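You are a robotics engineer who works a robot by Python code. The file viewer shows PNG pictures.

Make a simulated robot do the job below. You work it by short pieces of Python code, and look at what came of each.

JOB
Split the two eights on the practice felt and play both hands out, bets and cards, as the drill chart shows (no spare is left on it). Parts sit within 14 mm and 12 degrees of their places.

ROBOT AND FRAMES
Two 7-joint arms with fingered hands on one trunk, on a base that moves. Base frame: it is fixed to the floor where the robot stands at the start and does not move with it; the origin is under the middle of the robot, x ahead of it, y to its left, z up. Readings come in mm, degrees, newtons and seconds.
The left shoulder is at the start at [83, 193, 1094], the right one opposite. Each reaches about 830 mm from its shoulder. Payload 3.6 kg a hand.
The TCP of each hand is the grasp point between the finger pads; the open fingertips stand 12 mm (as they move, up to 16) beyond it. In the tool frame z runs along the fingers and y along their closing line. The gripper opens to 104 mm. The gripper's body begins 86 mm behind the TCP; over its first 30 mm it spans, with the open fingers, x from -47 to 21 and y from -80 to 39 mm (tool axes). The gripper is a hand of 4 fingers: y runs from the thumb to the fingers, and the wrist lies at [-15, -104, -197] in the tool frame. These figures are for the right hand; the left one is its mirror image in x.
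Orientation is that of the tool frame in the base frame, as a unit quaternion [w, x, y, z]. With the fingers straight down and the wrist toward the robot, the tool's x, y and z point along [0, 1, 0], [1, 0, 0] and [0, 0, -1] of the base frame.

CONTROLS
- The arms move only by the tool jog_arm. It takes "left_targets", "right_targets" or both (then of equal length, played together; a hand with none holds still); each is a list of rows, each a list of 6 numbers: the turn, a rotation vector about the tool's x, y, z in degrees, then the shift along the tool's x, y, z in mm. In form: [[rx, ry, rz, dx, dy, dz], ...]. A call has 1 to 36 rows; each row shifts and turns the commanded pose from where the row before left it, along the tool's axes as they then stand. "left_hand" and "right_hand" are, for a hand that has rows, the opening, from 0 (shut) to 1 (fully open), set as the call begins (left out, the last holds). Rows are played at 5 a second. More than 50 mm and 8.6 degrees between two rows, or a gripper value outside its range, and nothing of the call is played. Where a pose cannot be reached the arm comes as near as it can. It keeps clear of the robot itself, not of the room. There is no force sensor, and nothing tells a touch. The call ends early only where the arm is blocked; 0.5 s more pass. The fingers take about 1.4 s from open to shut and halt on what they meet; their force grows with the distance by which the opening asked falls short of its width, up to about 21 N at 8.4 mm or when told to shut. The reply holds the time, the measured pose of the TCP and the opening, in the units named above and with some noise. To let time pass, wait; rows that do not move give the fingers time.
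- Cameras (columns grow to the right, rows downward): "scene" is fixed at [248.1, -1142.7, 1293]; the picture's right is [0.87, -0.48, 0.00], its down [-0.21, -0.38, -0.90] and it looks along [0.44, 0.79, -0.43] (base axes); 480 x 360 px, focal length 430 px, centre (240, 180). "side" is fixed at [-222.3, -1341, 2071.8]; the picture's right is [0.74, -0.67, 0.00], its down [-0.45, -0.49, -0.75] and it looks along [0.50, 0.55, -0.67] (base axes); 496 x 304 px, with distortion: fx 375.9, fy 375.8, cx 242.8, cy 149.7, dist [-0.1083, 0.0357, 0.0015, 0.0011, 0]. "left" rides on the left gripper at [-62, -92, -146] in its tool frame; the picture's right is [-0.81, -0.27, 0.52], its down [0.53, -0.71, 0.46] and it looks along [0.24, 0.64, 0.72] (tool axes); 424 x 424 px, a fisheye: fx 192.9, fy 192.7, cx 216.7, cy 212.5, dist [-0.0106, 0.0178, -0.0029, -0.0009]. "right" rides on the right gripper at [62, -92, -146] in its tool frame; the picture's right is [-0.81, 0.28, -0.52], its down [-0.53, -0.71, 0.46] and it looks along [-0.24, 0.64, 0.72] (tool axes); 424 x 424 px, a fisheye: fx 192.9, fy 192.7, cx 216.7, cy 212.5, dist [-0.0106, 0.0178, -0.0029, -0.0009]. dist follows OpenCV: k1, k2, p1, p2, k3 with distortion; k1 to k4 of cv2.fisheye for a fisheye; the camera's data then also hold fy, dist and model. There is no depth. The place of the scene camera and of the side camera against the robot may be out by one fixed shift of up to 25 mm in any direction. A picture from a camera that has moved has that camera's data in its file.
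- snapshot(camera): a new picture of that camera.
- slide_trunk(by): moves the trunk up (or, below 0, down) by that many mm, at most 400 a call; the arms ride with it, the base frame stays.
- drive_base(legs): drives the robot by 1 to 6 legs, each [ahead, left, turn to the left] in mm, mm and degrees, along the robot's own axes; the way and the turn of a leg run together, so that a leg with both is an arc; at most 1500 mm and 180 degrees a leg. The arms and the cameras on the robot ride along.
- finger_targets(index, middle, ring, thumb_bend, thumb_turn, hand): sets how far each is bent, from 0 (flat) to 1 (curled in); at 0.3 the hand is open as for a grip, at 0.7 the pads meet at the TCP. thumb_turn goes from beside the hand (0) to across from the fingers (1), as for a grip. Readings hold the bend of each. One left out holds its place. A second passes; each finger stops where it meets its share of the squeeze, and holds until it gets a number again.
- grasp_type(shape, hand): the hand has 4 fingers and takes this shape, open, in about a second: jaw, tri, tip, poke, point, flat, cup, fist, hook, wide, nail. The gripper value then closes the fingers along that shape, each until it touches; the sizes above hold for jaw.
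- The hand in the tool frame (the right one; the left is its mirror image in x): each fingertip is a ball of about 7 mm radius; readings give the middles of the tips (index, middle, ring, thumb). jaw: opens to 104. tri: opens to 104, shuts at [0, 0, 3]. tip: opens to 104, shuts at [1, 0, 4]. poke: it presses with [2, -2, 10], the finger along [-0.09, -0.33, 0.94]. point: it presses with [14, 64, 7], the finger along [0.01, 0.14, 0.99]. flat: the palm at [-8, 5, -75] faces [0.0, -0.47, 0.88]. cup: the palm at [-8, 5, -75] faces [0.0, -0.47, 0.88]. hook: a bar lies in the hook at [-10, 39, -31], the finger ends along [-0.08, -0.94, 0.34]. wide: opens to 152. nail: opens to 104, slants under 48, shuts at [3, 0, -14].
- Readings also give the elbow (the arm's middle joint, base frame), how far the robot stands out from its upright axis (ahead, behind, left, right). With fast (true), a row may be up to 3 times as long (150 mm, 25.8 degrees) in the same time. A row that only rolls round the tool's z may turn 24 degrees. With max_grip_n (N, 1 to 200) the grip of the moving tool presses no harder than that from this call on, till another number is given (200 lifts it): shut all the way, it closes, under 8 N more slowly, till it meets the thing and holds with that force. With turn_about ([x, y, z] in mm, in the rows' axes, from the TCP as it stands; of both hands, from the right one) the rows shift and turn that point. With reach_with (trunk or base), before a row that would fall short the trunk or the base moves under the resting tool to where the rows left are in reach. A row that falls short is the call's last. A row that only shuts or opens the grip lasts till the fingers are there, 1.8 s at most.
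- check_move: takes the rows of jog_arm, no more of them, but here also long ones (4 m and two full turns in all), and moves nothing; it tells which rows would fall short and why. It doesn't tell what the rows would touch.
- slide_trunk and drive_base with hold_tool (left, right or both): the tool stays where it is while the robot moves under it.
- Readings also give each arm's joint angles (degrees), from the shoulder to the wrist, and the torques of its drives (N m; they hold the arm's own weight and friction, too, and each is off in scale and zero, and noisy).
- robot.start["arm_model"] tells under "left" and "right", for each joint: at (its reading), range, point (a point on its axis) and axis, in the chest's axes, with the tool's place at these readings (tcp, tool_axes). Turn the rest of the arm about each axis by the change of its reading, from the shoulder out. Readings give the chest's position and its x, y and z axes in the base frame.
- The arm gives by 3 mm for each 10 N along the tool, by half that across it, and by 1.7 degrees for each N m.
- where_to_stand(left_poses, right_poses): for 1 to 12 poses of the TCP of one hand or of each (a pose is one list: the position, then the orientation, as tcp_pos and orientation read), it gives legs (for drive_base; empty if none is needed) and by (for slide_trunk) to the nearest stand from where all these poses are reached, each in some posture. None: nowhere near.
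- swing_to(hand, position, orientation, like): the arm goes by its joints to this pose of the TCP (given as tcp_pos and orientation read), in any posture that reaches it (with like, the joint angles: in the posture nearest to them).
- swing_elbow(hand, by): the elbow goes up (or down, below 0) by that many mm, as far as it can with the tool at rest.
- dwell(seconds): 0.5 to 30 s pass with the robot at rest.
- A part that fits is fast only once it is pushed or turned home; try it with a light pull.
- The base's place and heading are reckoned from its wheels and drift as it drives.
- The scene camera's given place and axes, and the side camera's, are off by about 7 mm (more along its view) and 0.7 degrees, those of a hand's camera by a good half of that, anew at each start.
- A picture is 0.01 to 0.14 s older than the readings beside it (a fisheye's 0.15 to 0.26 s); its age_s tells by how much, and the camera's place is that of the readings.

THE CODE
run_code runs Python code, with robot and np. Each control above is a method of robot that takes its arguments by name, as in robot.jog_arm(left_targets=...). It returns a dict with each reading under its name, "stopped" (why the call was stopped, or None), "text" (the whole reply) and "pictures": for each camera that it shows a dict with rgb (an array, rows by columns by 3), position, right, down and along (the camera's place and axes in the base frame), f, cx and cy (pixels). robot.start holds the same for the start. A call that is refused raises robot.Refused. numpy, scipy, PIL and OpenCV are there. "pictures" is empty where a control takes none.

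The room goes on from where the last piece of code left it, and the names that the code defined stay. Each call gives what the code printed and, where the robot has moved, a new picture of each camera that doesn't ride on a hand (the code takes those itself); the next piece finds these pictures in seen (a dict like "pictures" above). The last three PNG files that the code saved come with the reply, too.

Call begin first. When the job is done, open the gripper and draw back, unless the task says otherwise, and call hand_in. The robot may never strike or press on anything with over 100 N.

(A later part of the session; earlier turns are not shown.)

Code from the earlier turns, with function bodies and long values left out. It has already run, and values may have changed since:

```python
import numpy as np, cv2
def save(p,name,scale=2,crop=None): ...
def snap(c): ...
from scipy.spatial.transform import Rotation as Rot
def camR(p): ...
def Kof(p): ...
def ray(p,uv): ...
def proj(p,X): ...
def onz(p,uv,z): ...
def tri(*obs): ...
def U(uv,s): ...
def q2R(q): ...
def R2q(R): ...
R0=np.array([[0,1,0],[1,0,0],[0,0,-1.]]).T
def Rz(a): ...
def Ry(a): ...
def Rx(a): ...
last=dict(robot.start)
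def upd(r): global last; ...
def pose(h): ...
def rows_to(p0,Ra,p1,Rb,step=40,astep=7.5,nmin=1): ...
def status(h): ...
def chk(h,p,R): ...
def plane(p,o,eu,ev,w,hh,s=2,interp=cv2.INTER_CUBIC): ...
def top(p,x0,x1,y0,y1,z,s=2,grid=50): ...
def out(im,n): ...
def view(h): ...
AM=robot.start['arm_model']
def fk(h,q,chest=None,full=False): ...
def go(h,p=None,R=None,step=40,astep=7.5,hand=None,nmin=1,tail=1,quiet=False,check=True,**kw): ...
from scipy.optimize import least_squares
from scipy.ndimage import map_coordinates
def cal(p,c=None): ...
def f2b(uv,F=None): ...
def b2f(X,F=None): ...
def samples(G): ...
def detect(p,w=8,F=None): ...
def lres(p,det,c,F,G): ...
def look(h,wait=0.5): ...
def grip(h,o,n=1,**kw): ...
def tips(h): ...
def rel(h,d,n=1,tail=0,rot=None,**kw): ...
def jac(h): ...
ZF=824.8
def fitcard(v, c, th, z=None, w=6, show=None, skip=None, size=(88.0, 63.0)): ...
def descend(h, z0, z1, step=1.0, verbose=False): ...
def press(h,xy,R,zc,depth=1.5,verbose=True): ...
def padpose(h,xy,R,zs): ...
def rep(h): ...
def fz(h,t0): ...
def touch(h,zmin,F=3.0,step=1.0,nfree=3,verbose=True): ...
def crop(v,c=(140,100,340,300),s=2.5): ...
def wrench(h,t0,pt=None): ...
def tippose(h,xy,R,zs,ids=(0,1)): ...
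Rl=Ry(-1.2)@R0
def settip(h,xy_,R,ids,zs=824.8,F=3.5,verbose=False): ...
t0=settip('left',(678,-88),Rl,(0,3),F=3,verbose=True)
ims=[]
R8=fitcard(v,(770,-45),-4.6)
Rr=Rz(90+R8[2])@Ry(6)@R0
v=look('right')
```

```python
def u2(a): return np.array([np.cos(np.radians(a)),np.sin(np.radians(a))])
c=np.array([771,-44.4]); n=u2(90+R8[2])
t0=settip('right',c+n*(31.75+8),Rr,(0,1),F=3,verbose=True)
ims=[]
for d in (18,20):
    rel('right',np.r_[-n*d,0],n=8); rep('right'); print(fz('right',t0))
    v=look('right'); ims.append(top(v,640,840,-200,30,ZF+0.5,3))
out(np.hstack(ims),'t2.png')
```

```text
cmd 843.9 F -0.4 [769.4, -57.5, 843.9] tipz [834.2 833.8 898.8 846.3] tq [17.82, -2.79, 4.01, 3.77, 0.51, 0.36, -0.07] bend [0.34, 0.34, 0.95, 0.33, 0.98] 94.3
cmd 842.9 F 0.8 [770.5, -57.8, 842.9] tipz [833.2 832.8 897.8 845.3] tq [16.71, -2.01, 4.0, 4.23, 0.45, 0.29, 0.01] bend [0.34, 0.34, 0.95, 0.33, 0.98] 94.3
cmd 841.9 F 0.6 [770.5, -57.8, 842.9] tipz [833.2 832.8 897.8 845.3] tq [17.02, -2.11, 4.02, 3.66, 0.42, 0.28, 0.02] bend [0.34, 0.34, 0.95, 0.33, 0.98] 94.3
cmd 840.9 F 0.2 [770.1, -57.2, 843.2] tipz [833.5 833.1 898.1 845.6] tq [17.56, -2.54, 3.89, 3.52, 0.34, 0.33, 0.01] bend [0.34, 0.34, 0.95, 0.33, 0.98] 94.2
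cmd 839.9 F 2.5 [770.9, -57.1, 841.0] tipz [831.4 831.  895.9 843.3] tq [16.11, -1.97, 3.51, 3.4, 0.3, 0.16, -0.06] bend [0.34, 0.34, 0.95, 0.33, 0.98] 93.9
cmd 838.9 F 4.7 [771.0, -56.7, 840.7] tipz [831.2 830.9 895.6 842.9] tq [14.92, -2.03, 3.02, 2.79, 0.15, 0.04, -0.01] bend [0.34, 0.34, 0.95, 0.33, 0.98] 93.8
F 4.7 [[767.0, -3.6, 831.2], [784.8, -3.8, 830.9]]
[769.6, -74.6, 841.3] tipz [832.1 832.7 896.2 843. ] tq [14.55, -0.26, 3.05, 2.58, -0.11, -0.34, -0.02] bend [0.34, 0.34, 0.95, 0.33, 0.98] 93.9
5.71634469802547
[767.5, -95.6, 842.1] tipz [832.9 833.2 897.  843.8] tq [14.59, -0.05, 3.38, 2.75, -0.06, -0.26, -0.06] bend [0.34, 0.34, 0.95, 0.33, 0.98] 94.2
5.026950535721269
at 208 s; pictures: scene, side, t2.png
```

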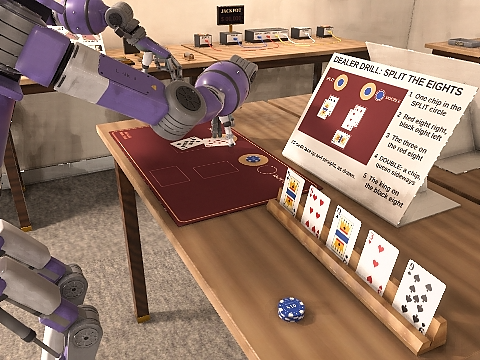

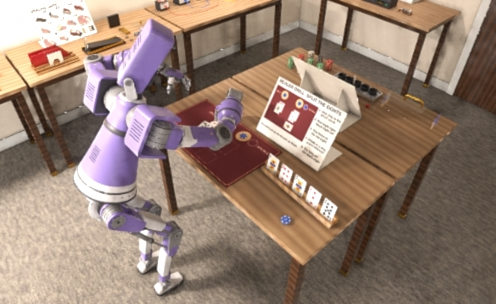

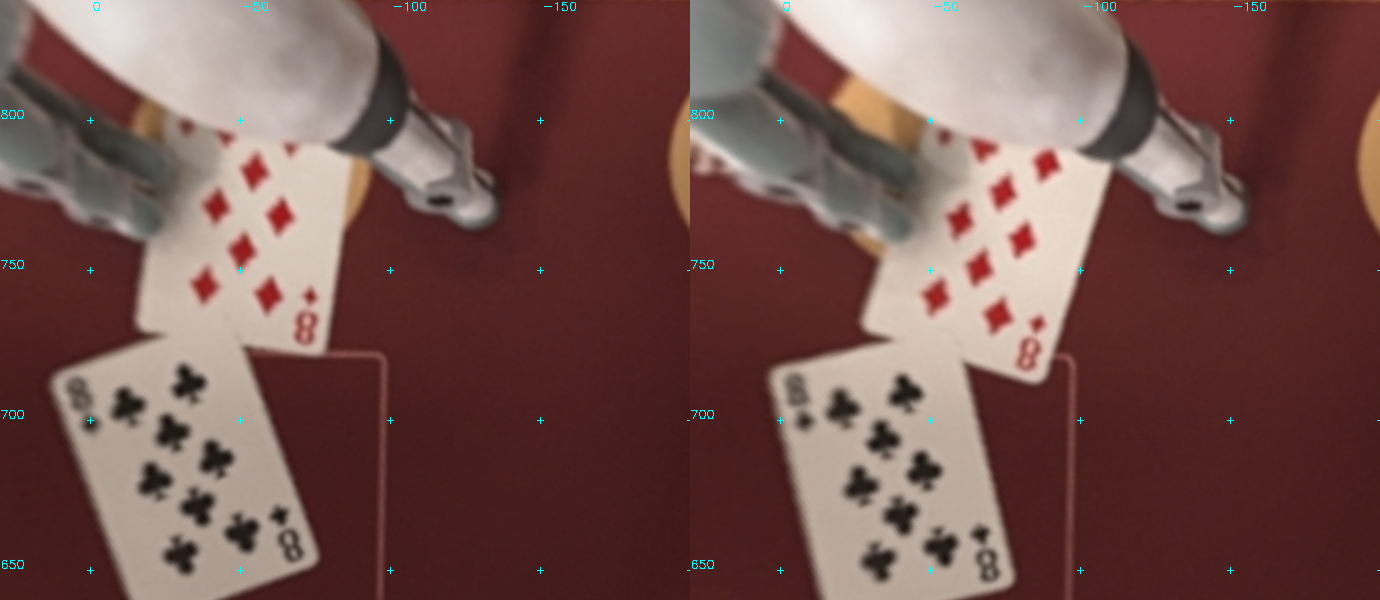

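```python
rel('right',[0,0,12],n=2)
go('right',[790,-90,890],Rr,quiet=True)
v=look('right'); R8=fitcard(v,(765,-72),-18); B8=fitcard(v,(683,-37),13); out(top(v,600,850,-200,60,ZF+0.5,3),'t.png')
Rr=Rz(90+R8[2]+6)@Ry(6)@R0
n=u2(90+R8[2]); e=u2(R8[2])
t0=settip('right',R8[:2]+n*(31.75+8)-e*14,Rr,(0,1),F=3)
ims=[]
n=u2(90+R8[2]+10)
for d in (18,15):
    rel('right',np.r_[-n*d,0],n=8); rep('right'); print(fz('right',t0))
    v=look('right'); ims.append(top(v,640,840,-200,30,ZF+0.5,3))
out(np.hstack(ims),'t2.png')
```

```text
card [762.1 -72.5 -18.7] size [89.5 64.2] n [18  7 26 26] med res 0.1
card [680.  -38.   12.5] size [89.6 64.6] n [11 18 26 23] med res 0.05
F 4.0 [[750.6, -29.4, 833.2], [768.5, -31.7, 833.6]]
[746.1, -99.2, 840.7] tipz [831.3 831.6 895.7 842.6] tq [14.15, 0.51, 3.95, 3.26, -0.02, -0.12, -0.04] bend [0.34, 0.34, 0.95, 0.33, 0.98] 94.1
3.8164948788395843
[743.1, -114.1, 840.8] tipz [831.4 831.4 895.8 842.7] tq [15.05, 0.48, 4.17, 3.17, 0.0, -0.14, 0.0] bend [0.34, 0.36, 0.95, 0.33, 0.98] 93.2
2.6592706470768213
at 221 s; pictures: scene, side, t.png, t2.png
```

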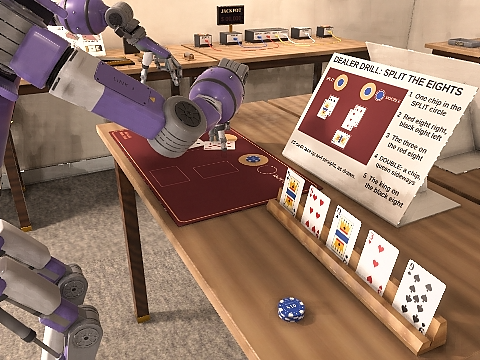

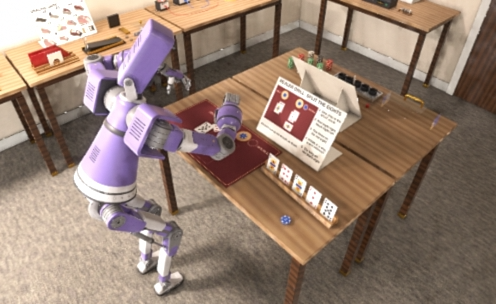

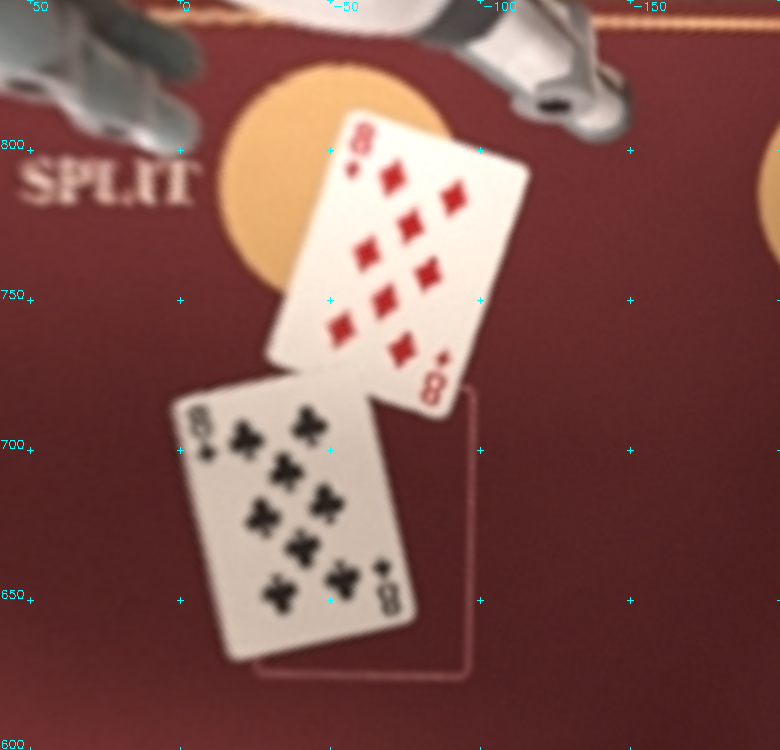

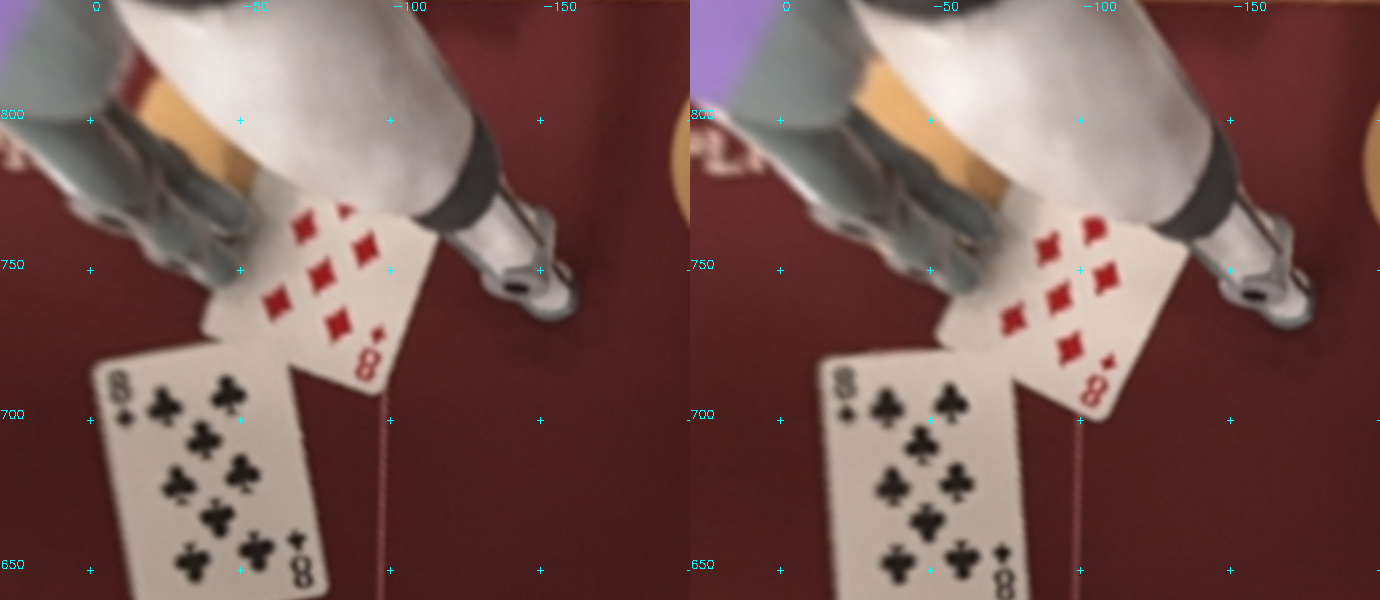

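```python
rel('right',[0,0,12],n=2)
go('right',[780,-130,890],Rr,quiet=True)
v=look('right'); R8=fitcard(v,(752,-96),-27); B8=fitcard(v,(679,-46),3); out(top(v,600,850,-200,60,ZF+0.5,3),'t.png')
go('right',[700,-330,1000],Rz(60)@R0)
Rl=Rz(-90+B8[2])@Ry(6)@R0
go('left',[680,0,920],Rl)
n=u2(-90+B8[2]); e=u2(B8[2])
t0=settip('left',B8[:2]+n*(31.75+8)+e*3,Rl,(0,1),F=3)
ims=[]
for d in (18,20,20):
    rel('left',np.r_[-n*d,0],n=8); rep('left'); print(fz('left',t0))
    v=look('left'); ims.append(top(v,610,810,-140,60,ZF+0.5,2.5))
out(np.hstack(ims),'t2.png')
```

```text
card [752.7 -97.3 -26.6] size [89.5 64.1] n [18  9 26 26] med res 0.08
card [678.7 -46.1   4.3] size [89.7 64.5] n [11 17 26 23] med res 0.05
right at [ 698.1 -327.6 1002.8] err [-1.9  2.4  2.8] [-0.1   0.5   0.09] open 94.1 q [74.9, 49.6, -28.0, 106.3, 83.7, -87.3, -20.0] elb [443.7, -553.6, 1059.6]
Traceback (most recent call last):
  File "code32", line 7, in <module>
    go('left',[680,0,920],Rl)
    ~~^^^^^^^^^^^^^^^^^^^^^^^
  File "code10", line 24, in go
    if not c['text'].startswith('every row is in reach'): raise RuntimeError(c['text'])
                                                          ^^^^^^^^^^^^^^^^^^^^^^^^^^^^^
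RuntimeError: left hand would fall short: row 2, 3, 4, 5, 6, 7, 8, 9 (row 2: joint 7 at its end (1 is at the shoulder); short by 5.0 mm and 2.0 degrees; another posture of the arm reaches the last pose; with reach_with the robot looks for a place from which the rows are in reach)
left fingertips at the last pose, as now bent (base frame): [[677.0, -51.0, 910.0], [694.0, -54.0, 910.0], [706.0, 2.0, 975.0], [677.0, 53.0, 922.0]]
at 225 s; pictures: scene, side, t.png
```

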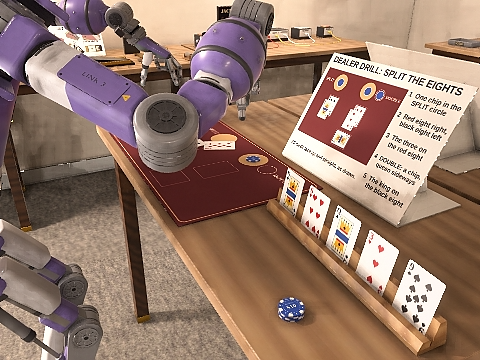

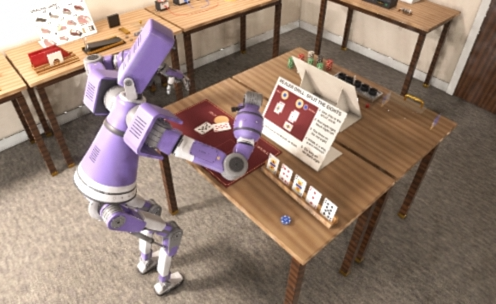

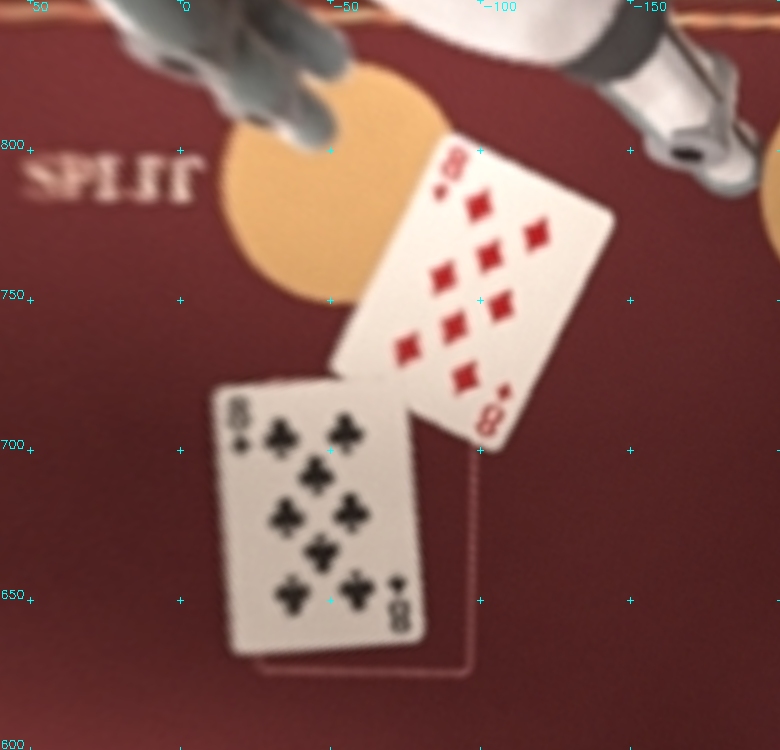

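```python
def ik(h,P,R,q0,chest=None,w=0.02):
    rg=np.array(AM[h]['range']); q0=np.clip(np.array(q0,float),rg[:,0]+3.1,rg[:,1]-3.1)
    def f(q):
        p,Rm=fk(h,q,chest); return np.r_[p-P,Rot.from_matrix(Rm@R.T).as_rotvec(degrees=True)*3,(q-q0)*w]
    s=least_squares(f,q0,bounds=(rg[:,0]+3,rg[:,1]-3)); pts=fk(h,s.x,chest,True)[2]
    return s.x.round(1),round(float(np.linalg.norm(s.fun[:6])),1),pts[3].round(),pts[5].round()
go('left',[640,170,1060],Rz(-20)@R0)
q=last['left_joint angles']; qf=q[:4]+[q[4]+180,-q[5],q[6]+180]
sol_=ik('left',np.array([640,150,1060]),Rz(-60)@R0,qf); print(sol_)
r=upd(robot.swing_to(hand='left',position=[640,150,1060],orientation=R2q(Rz(-60)@R0),like=[float(a) for a in sol_[0]])); status('left')
go('left',[680,0,920],Rl)
n=u2(-90+B8[2]); e=u2(B8[2])
t0=settip('left',B8[:2]+n*(31.75+8)+e*3,Rl,(0,1),F=3)
ims=[]
for d in (18,20,20):
    rel('left',np.r_[-n*d,0],n=8); rep('left'); print(fz('left',t0))
    v=look('left'); ims.append(top(v,610,810,-140,60,ZF+0.5,2.5))
out(np.hstack(ims),'t2.png')
```

```text
left at [ 642.6  168.2 1057.8] err [ 2.6 -1.8 -2.2] [ 0.   0.  -0.2] open 94.3 q [98.8, 86.4, -56.2, 124.8, -94.0, 68.5, -160.0] elb [316.6, 373.2, 1186.0]
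(array([ 96.5,  79.5, -52.8, 111.1, 110.4, -74.5, -28.8]), 0.0, array([ 350.,  364., 1171.]), array([ 601.,  248., 1257.]))
left t 231.5 tcp [ 640.6  151.3 1060.5] z [-0.002  0.001 -1.   ] y [ 0.502 -0.865 -0.002] open 94.3 q [96.0, 79.1, -52.2, 110.8, 110.2, -74.9, -28.6] elb [348.0, 363.4, 1169.9]
left at [681.   -3.  919.7] err [ 1.  -3.  -0.3] [-0.02 -0.33 -0.22] open 94.3 q [89.7, 47.7, -63.3, 101.4, 92.3, -74.2, -38.8] elb [476.8, 276.6, 1090.4]
F 4.0 [[673.8, -85.5, 830.0], [692.5, -85.8, 830.8]]
[677.8, -18.4, 840.5] tipz [830.9 831.5 895.6 842.7] tq [8.46, 5.83, 3.57, 2.32, -0.42, -0.27, -0.01] bend [0.34, 0.34, 0.95, 0.34, 0.98] 94.6
5.615864819774518
[676.1, 2.2, 841.8] tipz [831.9 832.5 896.8 844.3] tq [9.14, 5.28, 4.13, 3.11, 0.04, 0.01, 0.05] bend [0.34, 0.34, 0.95, 0.34, 0.98] 94.9
3.425157392057434
[674.0, 23.3, 841.2] tipz [832.  832.3 896.2 843.7] tq [9.15, 5.58, 4.27, 2.38, 0.05, -0.05, -0.05] bend [0.34, 0.34, 0.95, 0.34, 0.98] 94.3
3.272229845324692
at 246 s; pictures: scene, side, t2.png
```

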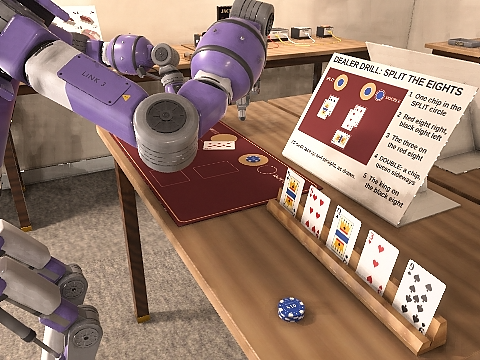

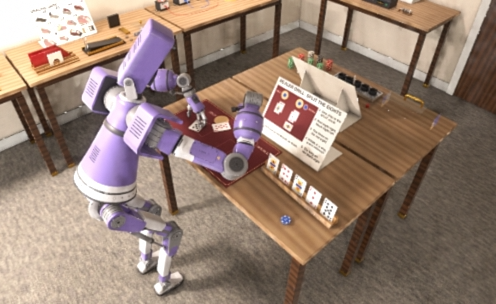

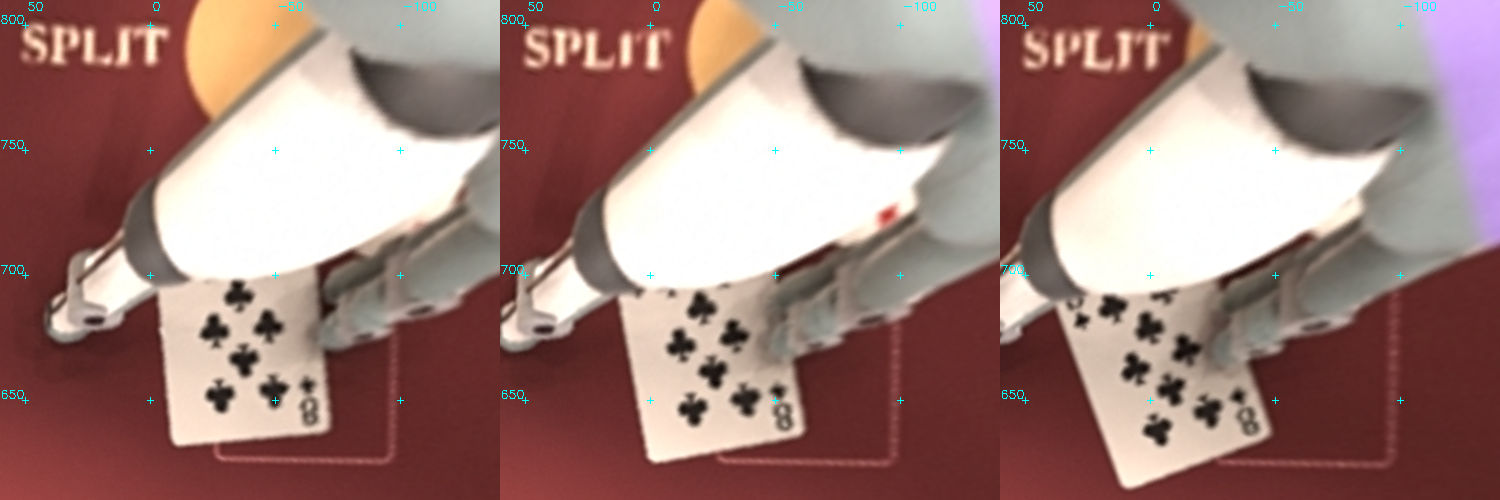

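```python
print(tips('left').round(1))
rel('left',[0,0,12],n=2)
go('left',[690,110,920],Rz(-35)@Ry(6)@R0,quiet=True)
v=look('left'); R8=fitcard(v,(752,-96),-27); B8=fitcard(v,(672,3),21,w=10); out(top(v,600,850,-200,80,ZF+0.5,3),'t.png')
```

```text
[[669.3 -27.2 832. ]
 [687.5 -29.6 832.3]
 [698.2  27.3 896.2]
 [669.4  78.7 843.7]]
card [752.1 -95.1 -26.9] size [89.9 64.6] n [18 18 26 26] med res 0.15
card [667.   -1.6  21.1] size [89.5 64. ] n [18 18 26 26] med res 0.11
at 249 s; pictures: scene, side, t.png
```

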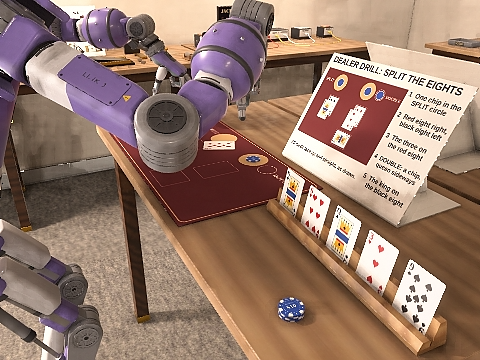

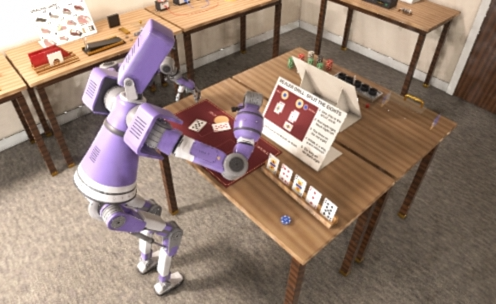

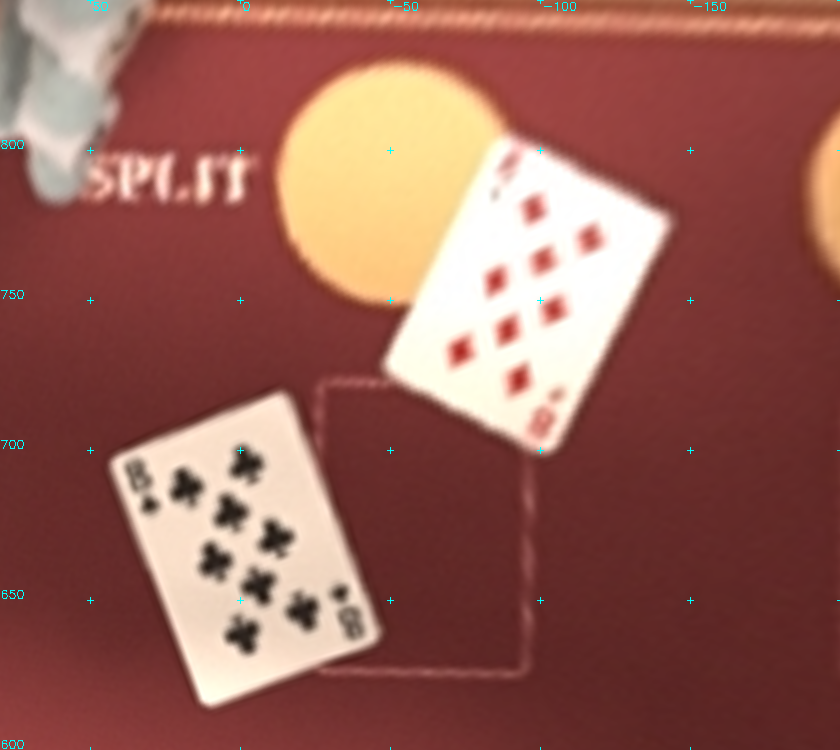

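```python
go('left',[680,170,960],Rz(-35)@R0,quiet=True)
def edgeinfo(h,card,nrm):
    T=tips(h)[:2,:2]-card[:2]; n=u2(card[2]+nrm); e=u2(card[2]+nrm-90); print('  tips normal',(T@n).round(1),'along',(T@e).round(1))
Rr=Rz(90+R8[2])@Ry(6)@R0@Ry(-2)
n=u2(90+R8[2]); e=u2(R8[2])
go('right',[750,-120,900],Rr)
t0=settip('right',R8[:2]+n*(31.75+8),Rr,(0,1),F=4.5)
ims=[];c=R8.copy()
for k,d in enumerate((18,18,18)):
    rel('right',np.r_[-n*d,0],n=7); print('F',fz('right',t0))
    v=look('right'); g=tips('right')[:2,:2].mean(0)-n*33.5; c=fitcard(v,g,c[2],w=7); edgeinfo('right',c,90); ims.append(top(v,630,830,-220,-20,ZF+0.5,2.5))
out(np.hstack(ims),'t2.png'); R8=c
```

```text
right at [ 751.1 -122.9  901.3] err [ 1.1 -2.9  1.3] [-0.15 -0.1   0.14] open 94.1 q [81.8, 17.7, -50.2, 87.5, 57.5, -80.7, -13.3] elb [527.0, -394.3, 1022.3]
F 6.7 [[762.5, -56.6, 830.4], [777.5, -64.5, 831.2]]
F 4.745755459358522
card [ 746.7 -101.4  -32.7] size [88.6 64.4] n [ 0 18 10 22] med res 0.07
  tips normal [29.7 31.6] along [-9.4  8.4]
F 6.613001688465105
card [ 735.5 -114.8  -36. ] size [88.6 64.6] n [ 0 18 11 24] med res 0.07
  tips normal [30.3 31.5] along [-7.3 10.1]
F 5.565075512374127
card [ -4.2 477.1 -39.9] size [88.6 64.2] n [ 0  0  8 21] med res 0.06
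  tips normal [30.9 33.3] along [943.1 960.3]
at 264 s; pictures: scene, side, t2.png
```

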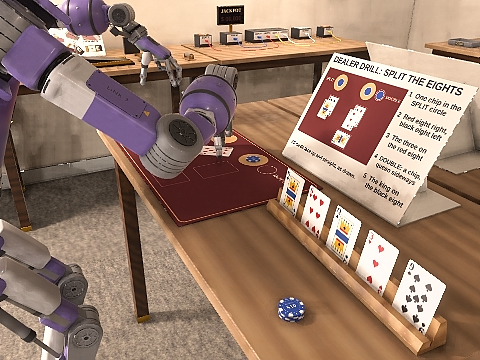

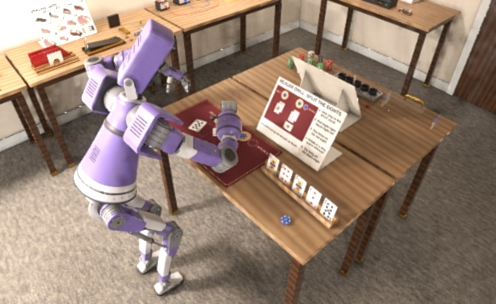

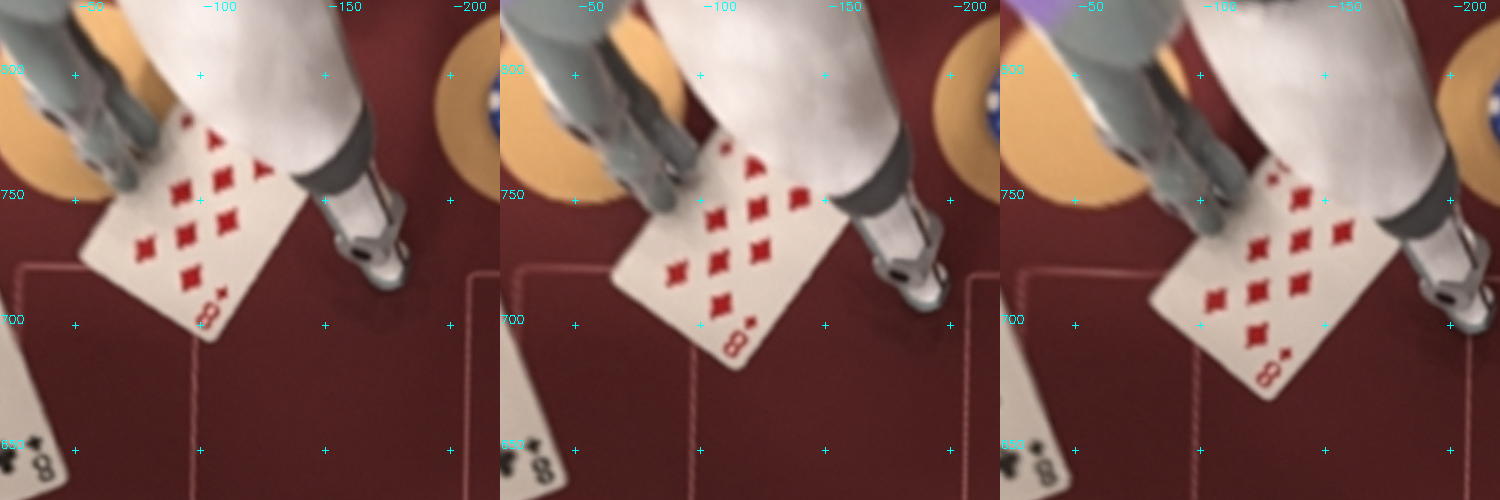

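```python
rel('right',[0,0,12],n=2)
go('right',[760,-150,900],Rz(45)@R0,quiet=True)
v=look('right'); R8=fitcard(v,(725,-130),-40,w=9); out(top(v,600,850,-280,60,ZF+0.5,3),'t.png')
go('right',[640,-450,1020],Rz(20)@R0)
Rc=Rz(-20)@Ry(-1.2)@R0
go('right',[546,-750,960],Rc); grip('right',0.5)
def fitchip(v,c,z,r=19.5,w=5):
    im=v['rgb'].astype(float); c=np.array(c,float)
    for ww in (w,2.5):
        Q=[]
        for a in range(0,360,6):
            n=u2(a); s=np.arange(r-ww-2,r+ww+2,.25); P=c+s[:,None]*n; m=proj(v,np.c_[P,np.full(len(P),z)])
            col=np.stack([map_coordinates(im[...,ch],[m[:,1],m[:,0]],order=3) for ch in range(3)],-1)
            g=(col[:,2]-col[:,0])/(col[:,2]+col[:,0]+1)
            if g[:6].mean()<0.15 or g[-4:].mean()>-0.15: continue
            lv=(g[:6].mean()+g[-4:].mean())/2; j=len(g)-1-np.argmax(g[::-1]>lv); Q.append(P[j]+n*.125)
        Q=np.array(Q); so=least_squares(lambda x:np.linalg.norm(Q-x[:2],axis=1)-x[2],np.r_[c,r],loss='cauchy',f_scale=.4); c=so.x[:2]
    print('chip',so.x.round(1),len(Q)); return c
ims=[];vc=[]
for P in ([530,-765,900],[540,-760,870]):
    go('right',P,Rc); v=look('right'); vc.append(v); ims.append(top(v,516,576,-780,-720,835,10,10))
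out(np.hstack(ims),'t2.png'); print(last['right_fingertips'])
```

```text
card [ 723.3 -130.4  -40. ] size [89.7 64.6] n [18 17 26 26] med res 0.05
right at [ 638.2 -449.4 1021.6] err [-1.8  0.6  1.6] [ 0.08 -0.48  0.36] open 94.0 q [33.4, 77.4, 8.8, 124.8, 79.4, -73.3, 13.4] elb [305.0, -631.2, 1123.3]
right at [ 547.2 -748.   960.7] err [1.2 2.  0.7] [-0.24  0.25 -0.21] open 94.0 q [6.6, 53.4, 57.2, 98.0, 58.9, -83.3, -6.1] elb [222.4, -588.2, 1022.3]
right at [ 529.6 -764.9  899.1] err [-0.4  0.1 -0.9] [ 0.31  0.07 -0.36] open 51.8 q [5.5, 47.8, 55.9, 92.8, 57.8, -76.2, -13.3] elb [211.6, -570.0, 996.6]
right at [ 538.4 -761.   868.8] err [-1.6 -1.  -1.2] [0.18 0.26 0.05] open 51.8 q [6.7, 46.2, 51.8, 90.9, 56.4, -72.2, -14.3] elb [217.3, -564.7, 989.7]
[[9.0, 33.2, 3.9], [-7.9, 33.6, 4.0], [-25.5, -7.1, -54.4], [-0.4, -34.2, 2.7]]
at 276 s; pictures: scene, side, t.png, t2.png
```

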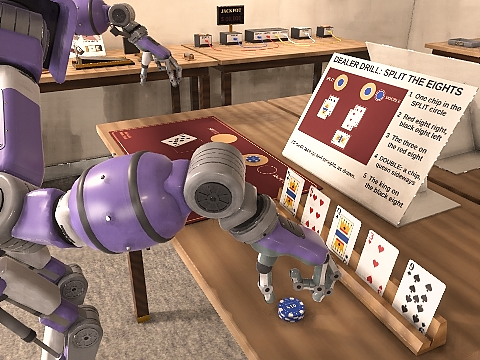

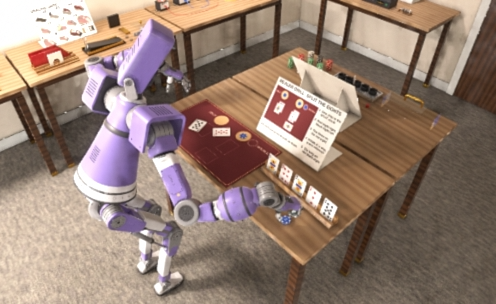

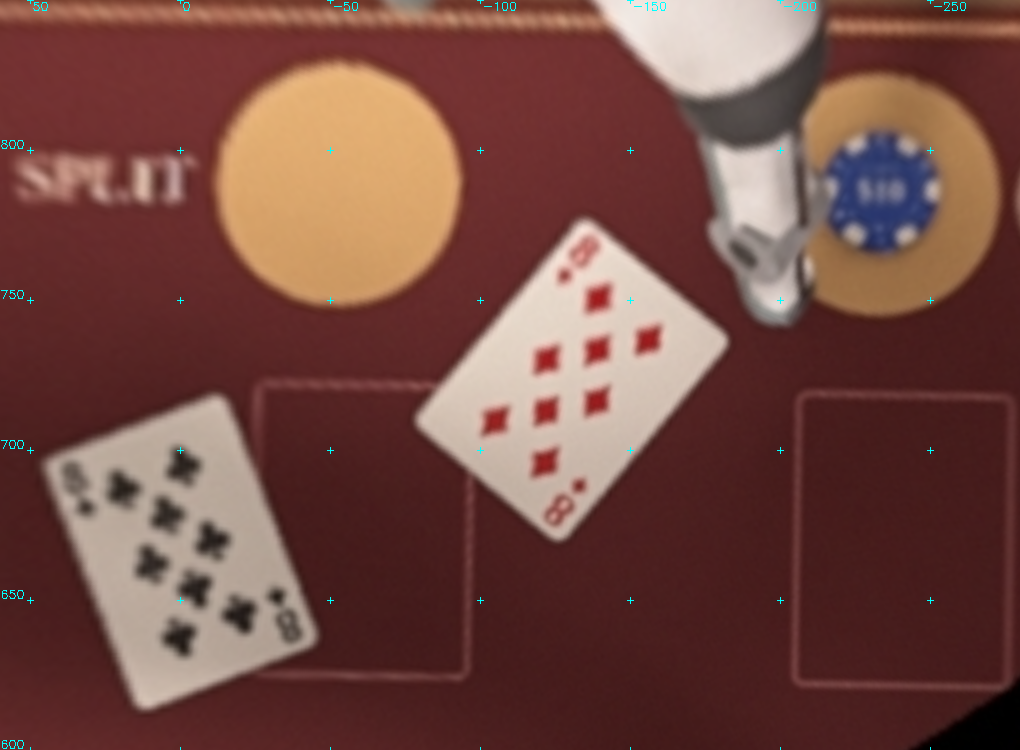

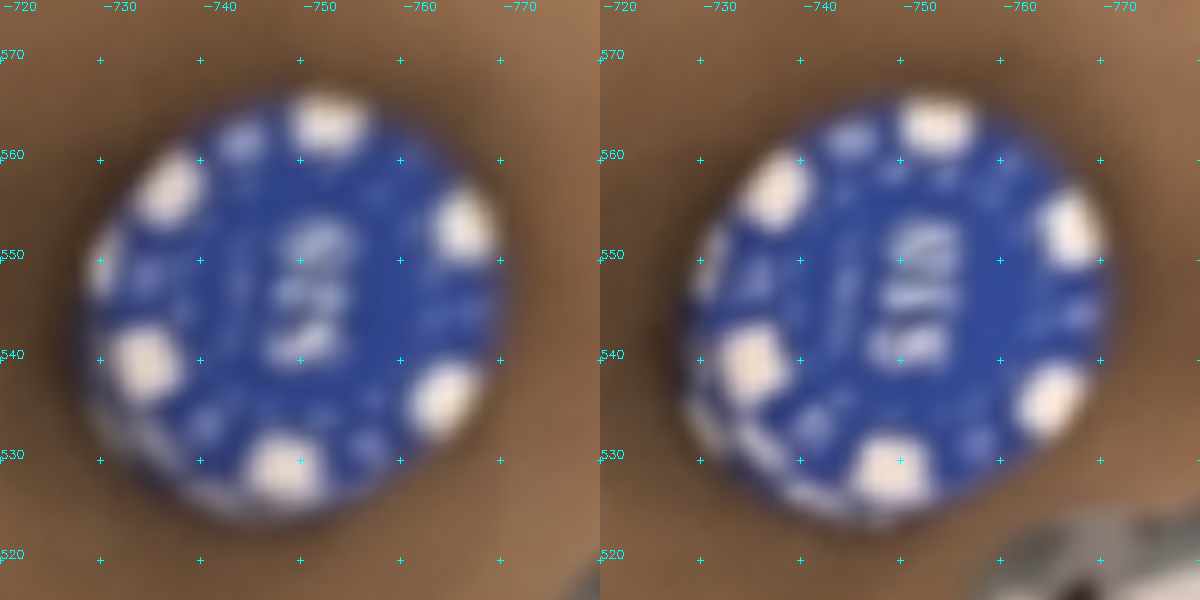

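```python
CH=np.array([546.7,-751.])
grip('right',0.08); print(last['right_fingertips'])
go('right',[CH[0],CH[1],860],Rc);go('right',[CH[0],CH[1],854],Rc)
t0=touch('right',840,F=4,step=0.8)
rel('right',[0,0,12],n=2)
grip('right',0.52); print(last['right_fingertips'])
go('right',[CH[0],CH[1],855],Rc);go('right',[CH[0],CH[1],842],Rc,step=7)
t0=touch('right',828,F=4,step=0.8)
save(snap('scene'),'a.png',8,(235,260,355,345))
rel('right',[0,0,12],n=2)
```

```text
[[9.5, 11.0, 4.1], [-7.7, 11.4, 3.7], [-25.5, -7.1, -54.4], [-0.1, -12.8, 3.3]]
right at [ 546.1 -751.8  861.1] err [-0.6 -0.8  1.1] [-0.4   0.28 -0.05] open 7.6 q [6.9, 45.2, 50.0, 92.7, 54.5, -71.3, -12.6] elb [216.5, -561.8, 984.3]
right at [ 545.3 -751.1  853. ] err [-1.4 -0.1 -1. ] [0.05 0.04 0.05] open 7.6 q [7.2, 44.6, 49.5, 91.9, 54.7, -70.4, -13.2] elb [214.5, -557.8, 978.6]
cmd 851.6 F -0.2 [545.1, -749.2, 851.9] tipz [848.  848.4 906.1 848.3] tq [2.25, 13.3, 5.31, 4.19, 0.15, 0.64, -0.01] bend [0.66, 0.67, 0.95, 0.67, 1.0] 7.6
cmd 850.8 F 0.6 [545.2, -749.2, 852.0] tipz [848.1 848.5 906.2 848.4] tq [2.73, 13.5, 4.77, 3.89, 0.2, 0.54, 0.05] bend [0.66, 0.67, 0.95, 0.67, 1.0] 7.6
cmd 850.0 F 0.5 [546.4, -751.7, 851.4] tipz [847.5 847.9 905.6 847.8] tq [2.9, 14.11, 4.71, 3.85, 0.14, 0.61, -0.02] bend [0.66, 0.67, 0.95, 0.67, 1.0] 7.6
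cmd 849.2 F 0.0 [543.8, -750.2, 849.9] tipz [846.  846.4 904.1 846.3] tq [2.16, 12.95, 5.24, 4.33, 0.18, 0.61, 0.0] bend [0.66, 0.67, 0.95, 0.67, 1.0] 7.6
cmd 848.4 F -0.1 [546.9, -750.9, 849.3] tipz [845.4 845.8 903.5 845.7] tq [3.01, 13.9, 4.97, 3.92, 0.18, 0.61, -0.01] bend [0.66, 0.67, 0.95, 0.67, 1.0] 7.6
cmd 847.6 F 0.2 [546.9, -751.0, 849.4] tipz [845.5 845.9 903.6 845.8] tq [2.3, 13.74, 5.08, 4.01, 0.23, 0.58, 0.01] bend [0.66, 0.67, 0.95, 0.67, 1.0] 7.6
cmd 846.8 F -0.1 [544.9, -751.3, 848.6] tipz [844.7 845.1 902.8 845. ] tq [2.14, 13.18, 5.37, 4.12, 0.22, 0.56, 0.0] bend [0.66, 0.67, 0.95, 0.67, 1.0] 7.6
cmd 846.0 F 0.1 [545.8, -749.9, 847.1] tipz [843.2 843.6 901.3 843.5] tq [2.89, 13.73, 5.0, 3.79, 0.18, 0.58, 0.0] bend [0.66, 0.67, 0.95, 0.67, 1.0] 7.6
cmd 845.2 F 0.5 [545.8, -749.9, 847.2] tipz [843.3 843.7 901.4 843.6] tq [2.33, 13.95, 4.97, 3.85, 0.15, 0.56, 0.01] bend [0.66, 0.67, 0.95, 0.67, 1.0] 7.6
cmd 844.4 F 0.0 [546.0, -751.3, 846.4] tipz [842.5 842.9 900.6 842.8] tq [1.94, 13.2, 5.24, 4.17, 0.11, 0.68, -0.02] bend [0.66, 0.67, 0.95, 0.67, 1.0] 7.6
cmd 843.6 F 0.9 [546.1, -751.5, 846.3] tipz [842.4 842.8 900.5 842.7] tq [2.78, 12.91, 4.69, 3.76, 0.13, 0.54, -0.04] bend [0.66, 0.67, 0.95, 0.67, 1.0] 7.6
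cmd 842.8 F 3.2 [545.4, -750.9, 844.9] tipz [841.  841.4 899.1 842. ] tq [2.3, 12.03, 3.84, 3.74, 0.08, 0.33, 0.06] bend [0.66, 0.67, 0.95, 0.67, 1.0] 7.5
cmd 842.0 F 3.7 [545.7, -750.8, 844.7] tipz [840.8 841.2 898.9 842.5] tq [1.5, 12.04, 3.96, 2.92, 0.03, 0.3, -0.07] bend [0.66, 0.67, 0.95, 0.67, 1.0] 7.5
cmd 841.2 F 5.5 [545.7, -750.9, 845.7] tipz [843.8 842.3 900.  842.7] tq [0.71, 10.7, 3.63, 2.87, -0.06, 0.0, -0.04] bend [0.67, 0.67, 0.95, 0.67, 1.0] 9.3
[[8.6, 33.9, 3.2], [-8.4, 34.1, 4.6], [-25.5, -7.1, -54.4], [-0.2, -35.3, 2.8]]
right at [ 545.7 -750.8  855. ] err [-1.   0.2  0. ] [-0.01  0.13 -0.04] open 52.5 q [7.1, 44.6, 49.4, 92.1, 54.7, -70.4, -13.0] elb [215.2, -558.5, 982.9]
right at [ 545.7 -749.6  841.4] err [-1.   1.4 -0.6] [ 0.17 -0.72  0.05] open 52.5 q [7.3, 43.4, 48.7, 90.9, 54.7, -68.4, -14.3] elb [213.6, -553.2, 975.8]
cmd 838.9 F -0.5 [547.7, -749.7, 837.4] tipz [835.3 833.8 891.4 833.5] tq [3.14, 13.25, 5.02, 4.03, 0.2, 0.63, 0.0] bend [0.49, 0.49, 0.95, 0.5, 1.0] 52.5
cmd 838.1 F 0.6 [546.5, -752.5, 836.6] tipz [834.5 833.  890.6 832.7] tq [2.1, 13.1, 4.72, 4.34, 0.18, 0.64, -0.02] bend [0.49, 0.49, 0.95, 0.5, 1.0] 52.5
cmd 837.3 F 0.4 [546.5, -752.5, 836.5] tipz [834.4 832.9 890.5 832.6] tq [2.64, 13.63, 4.75, 4.09, 0.21, 0.54, -0.01] bend [0.49, 0.49, 0.95, 0.5, 1.0] 52.5
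cmd 836.5 F -0.2 [545.8, -750.2, 835.9] tipz [833.7 832.2 889.9 832.1] tq [2.88, 13.0, 4.91, 3.93, 0.18, 0.66, -0.03] bend [0.49, 0.49, 0.95, 0.5, 1.0] 52.5
cmd 835.7 F -0.0 [545.9, -750.2, 836.0] tipz [833.9 832.4 890.  832.1] tq [2.69, 13.06, 4.99, 4.19, 0.22, 0.53, 0.03] bend [0.49, 0.49, 0.95, 0.5, 1.0] 52.5
cmd 834.9 F 0.1 [545.9, -751.5, 835.7] tipz [833.5 832.  889.8 831.9] tq [2.91, 13.14, 4.71, 3.88, 0.17, 0.66, -0.03] bend [0.49, 0.49, 0.95, 0.5, 1.0] 52.5
cmd 834.1 F 0.1 [546.4, -751.3, 835.2] tipz [833.  831.5 889.3 831.4] tq [2.8, 12.9, 4.83, 3.94, 0.12, 0.65, -0.05] bend [0.49, 0.49, 0.95, 0.5, 1.0] 52.5
cmd 833.3 F 0.7 [546.0, -749.9, 834.0] tipz [831.9 830.4 888.  830.1] tq [1.94, 13.11, 4.96, 4.08, 0.16, 0.47, -0.01] bend [0.49, 0.49, 0.95, 0.5, 1.0] 52.5
cmd 832.5 F 1.3 [545.9, -750.5, 833.3] tipz [831.1 829.6 887.3 829.5] tq [2.78, 13.63, 4.33, 3.58, 0.14, 0.45, 0.02] bend [0.49, 0.49, 0.95, 0.49, 1.0] 53.1
cmd 831.7 F 0.9 [546.9, -749.8, 832.3] tipz [830.2 828.7 886.3 829.2] tq [2.43, 12.45, 4.51, 4.02, 0.31, 0.57, 0.02] bend [0.49, 0.49, 0.95, 0.5, 1.0] 54.6
cmd 830.9 F 1.7 [547.4, -750.3, 832.7] tipz [830.5 829.  886.7 828.2] tq [2.5, 13.14, 4.15, 3.57, 0.22, 0.48, 0.01] bend [0.49, 0.49, 0.95, 0.5, 1.0] 54.9
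cmd 830.1 F 4.2 [548.2, -749.9, 833.3] tipz [831.1 829.6 887.3 828.8] tq [2.03, 11.63, 3.15, 2.9, 0.13, 0.39, -0.02] bend [0.49, 0.49, 0.95, 0.47, 1.0] 55.9
at 297 s; pictures: scene, side, a.png
```

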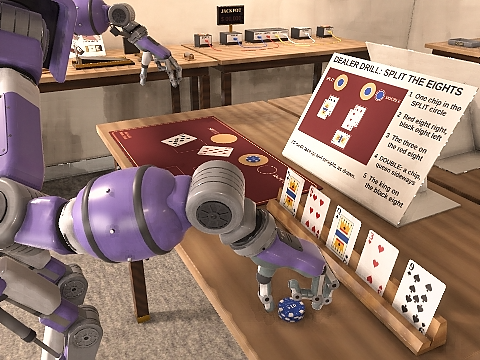

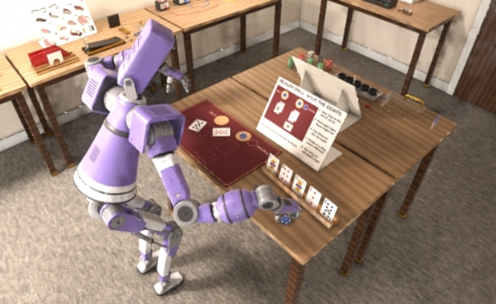

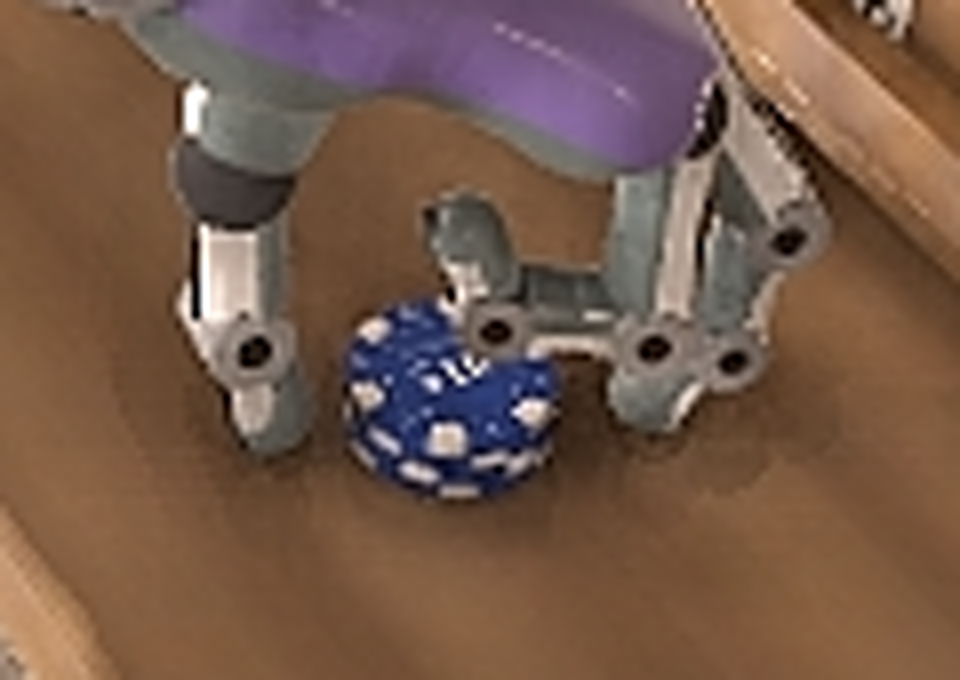

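```python
def fine(h,P,R,n=4,tol=0.35):
    # average several readings, taken after small dithers, and shift by the mean error
    P=np.array(P,float)
    go(h,P,R,step=10,quiet=True)
    E=[];A=[];cum=np.zeros(3)
    for d in [(0,0,1.5),(0,0,1.5),(0,0,-1.5),(0,0,-1.5)][:n]:
        rel(h,d); cum+=d; E.append(pose(h)[0]-cum-P); A.append(Rot.from_matrix(pose(h)[1]@R.T).as_rotvec(degrees=True))
    e=np.mean(E,0); a=np.mean(A,0); rel(h,-cum-e,rot=-a)
    print('fine err was',e.round(1),a.round(2),'now',last[h+'_tcp_pos'])
Rc=Rz(-20)@Ry(-0.6)@R0
grip('right',0.46)
fine('right',[CH[0],CH[1],840.3],Rc)
ims=[crop(snap('scene'),(245,265,345,345),5)]
grip('right',0,max_grip_n=3); upd(robot.dwell(seconds=0.5)); rep('right'); print(last['right_fingertips'])
ims.append(crop(snap('scene'),(245,265,345,345),5))
rel('right',[0,0,15],n=4); rep('right')
ims.append(crop(snap('scene'),(245,265,345,345),5))
out(np.hstack(ims),'a.png'); save(look('right'),'b.png',6,(130,190,290,330))
```

```text
fine err was [-0.   0.4 -0.9] [ 0.02  0.23 -0.04] now [547.2, -751.5, 840.8]
[546.9, -751.2, 841.7] tipz [837.3 839.2 902.9 839.6] tq [1.89, 12.07, 4.27, 3.21, 0.0, 0.21, -0.03] bend [0.62, 0.61, 0.98, 0.59, 1.0] 26.9
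[[8.1, 17.2, 4.5], [-8.1, 19.0, 2.7], [-24.7, -5.8, -61.2], [-0.6, -19.9, 1.9]]
[547.5, -751.9, 855.4] tipz [851.6 851.5 911.5 852.6] tq [2.78, 14.09, 5.22, 3.41, 0.18, 0.54, -0.01] bend [0.68, 0.65, 0.95, 0.65, 1.0] 10.6
at 305 s; pictures: scene, side, a.png, b.png
```

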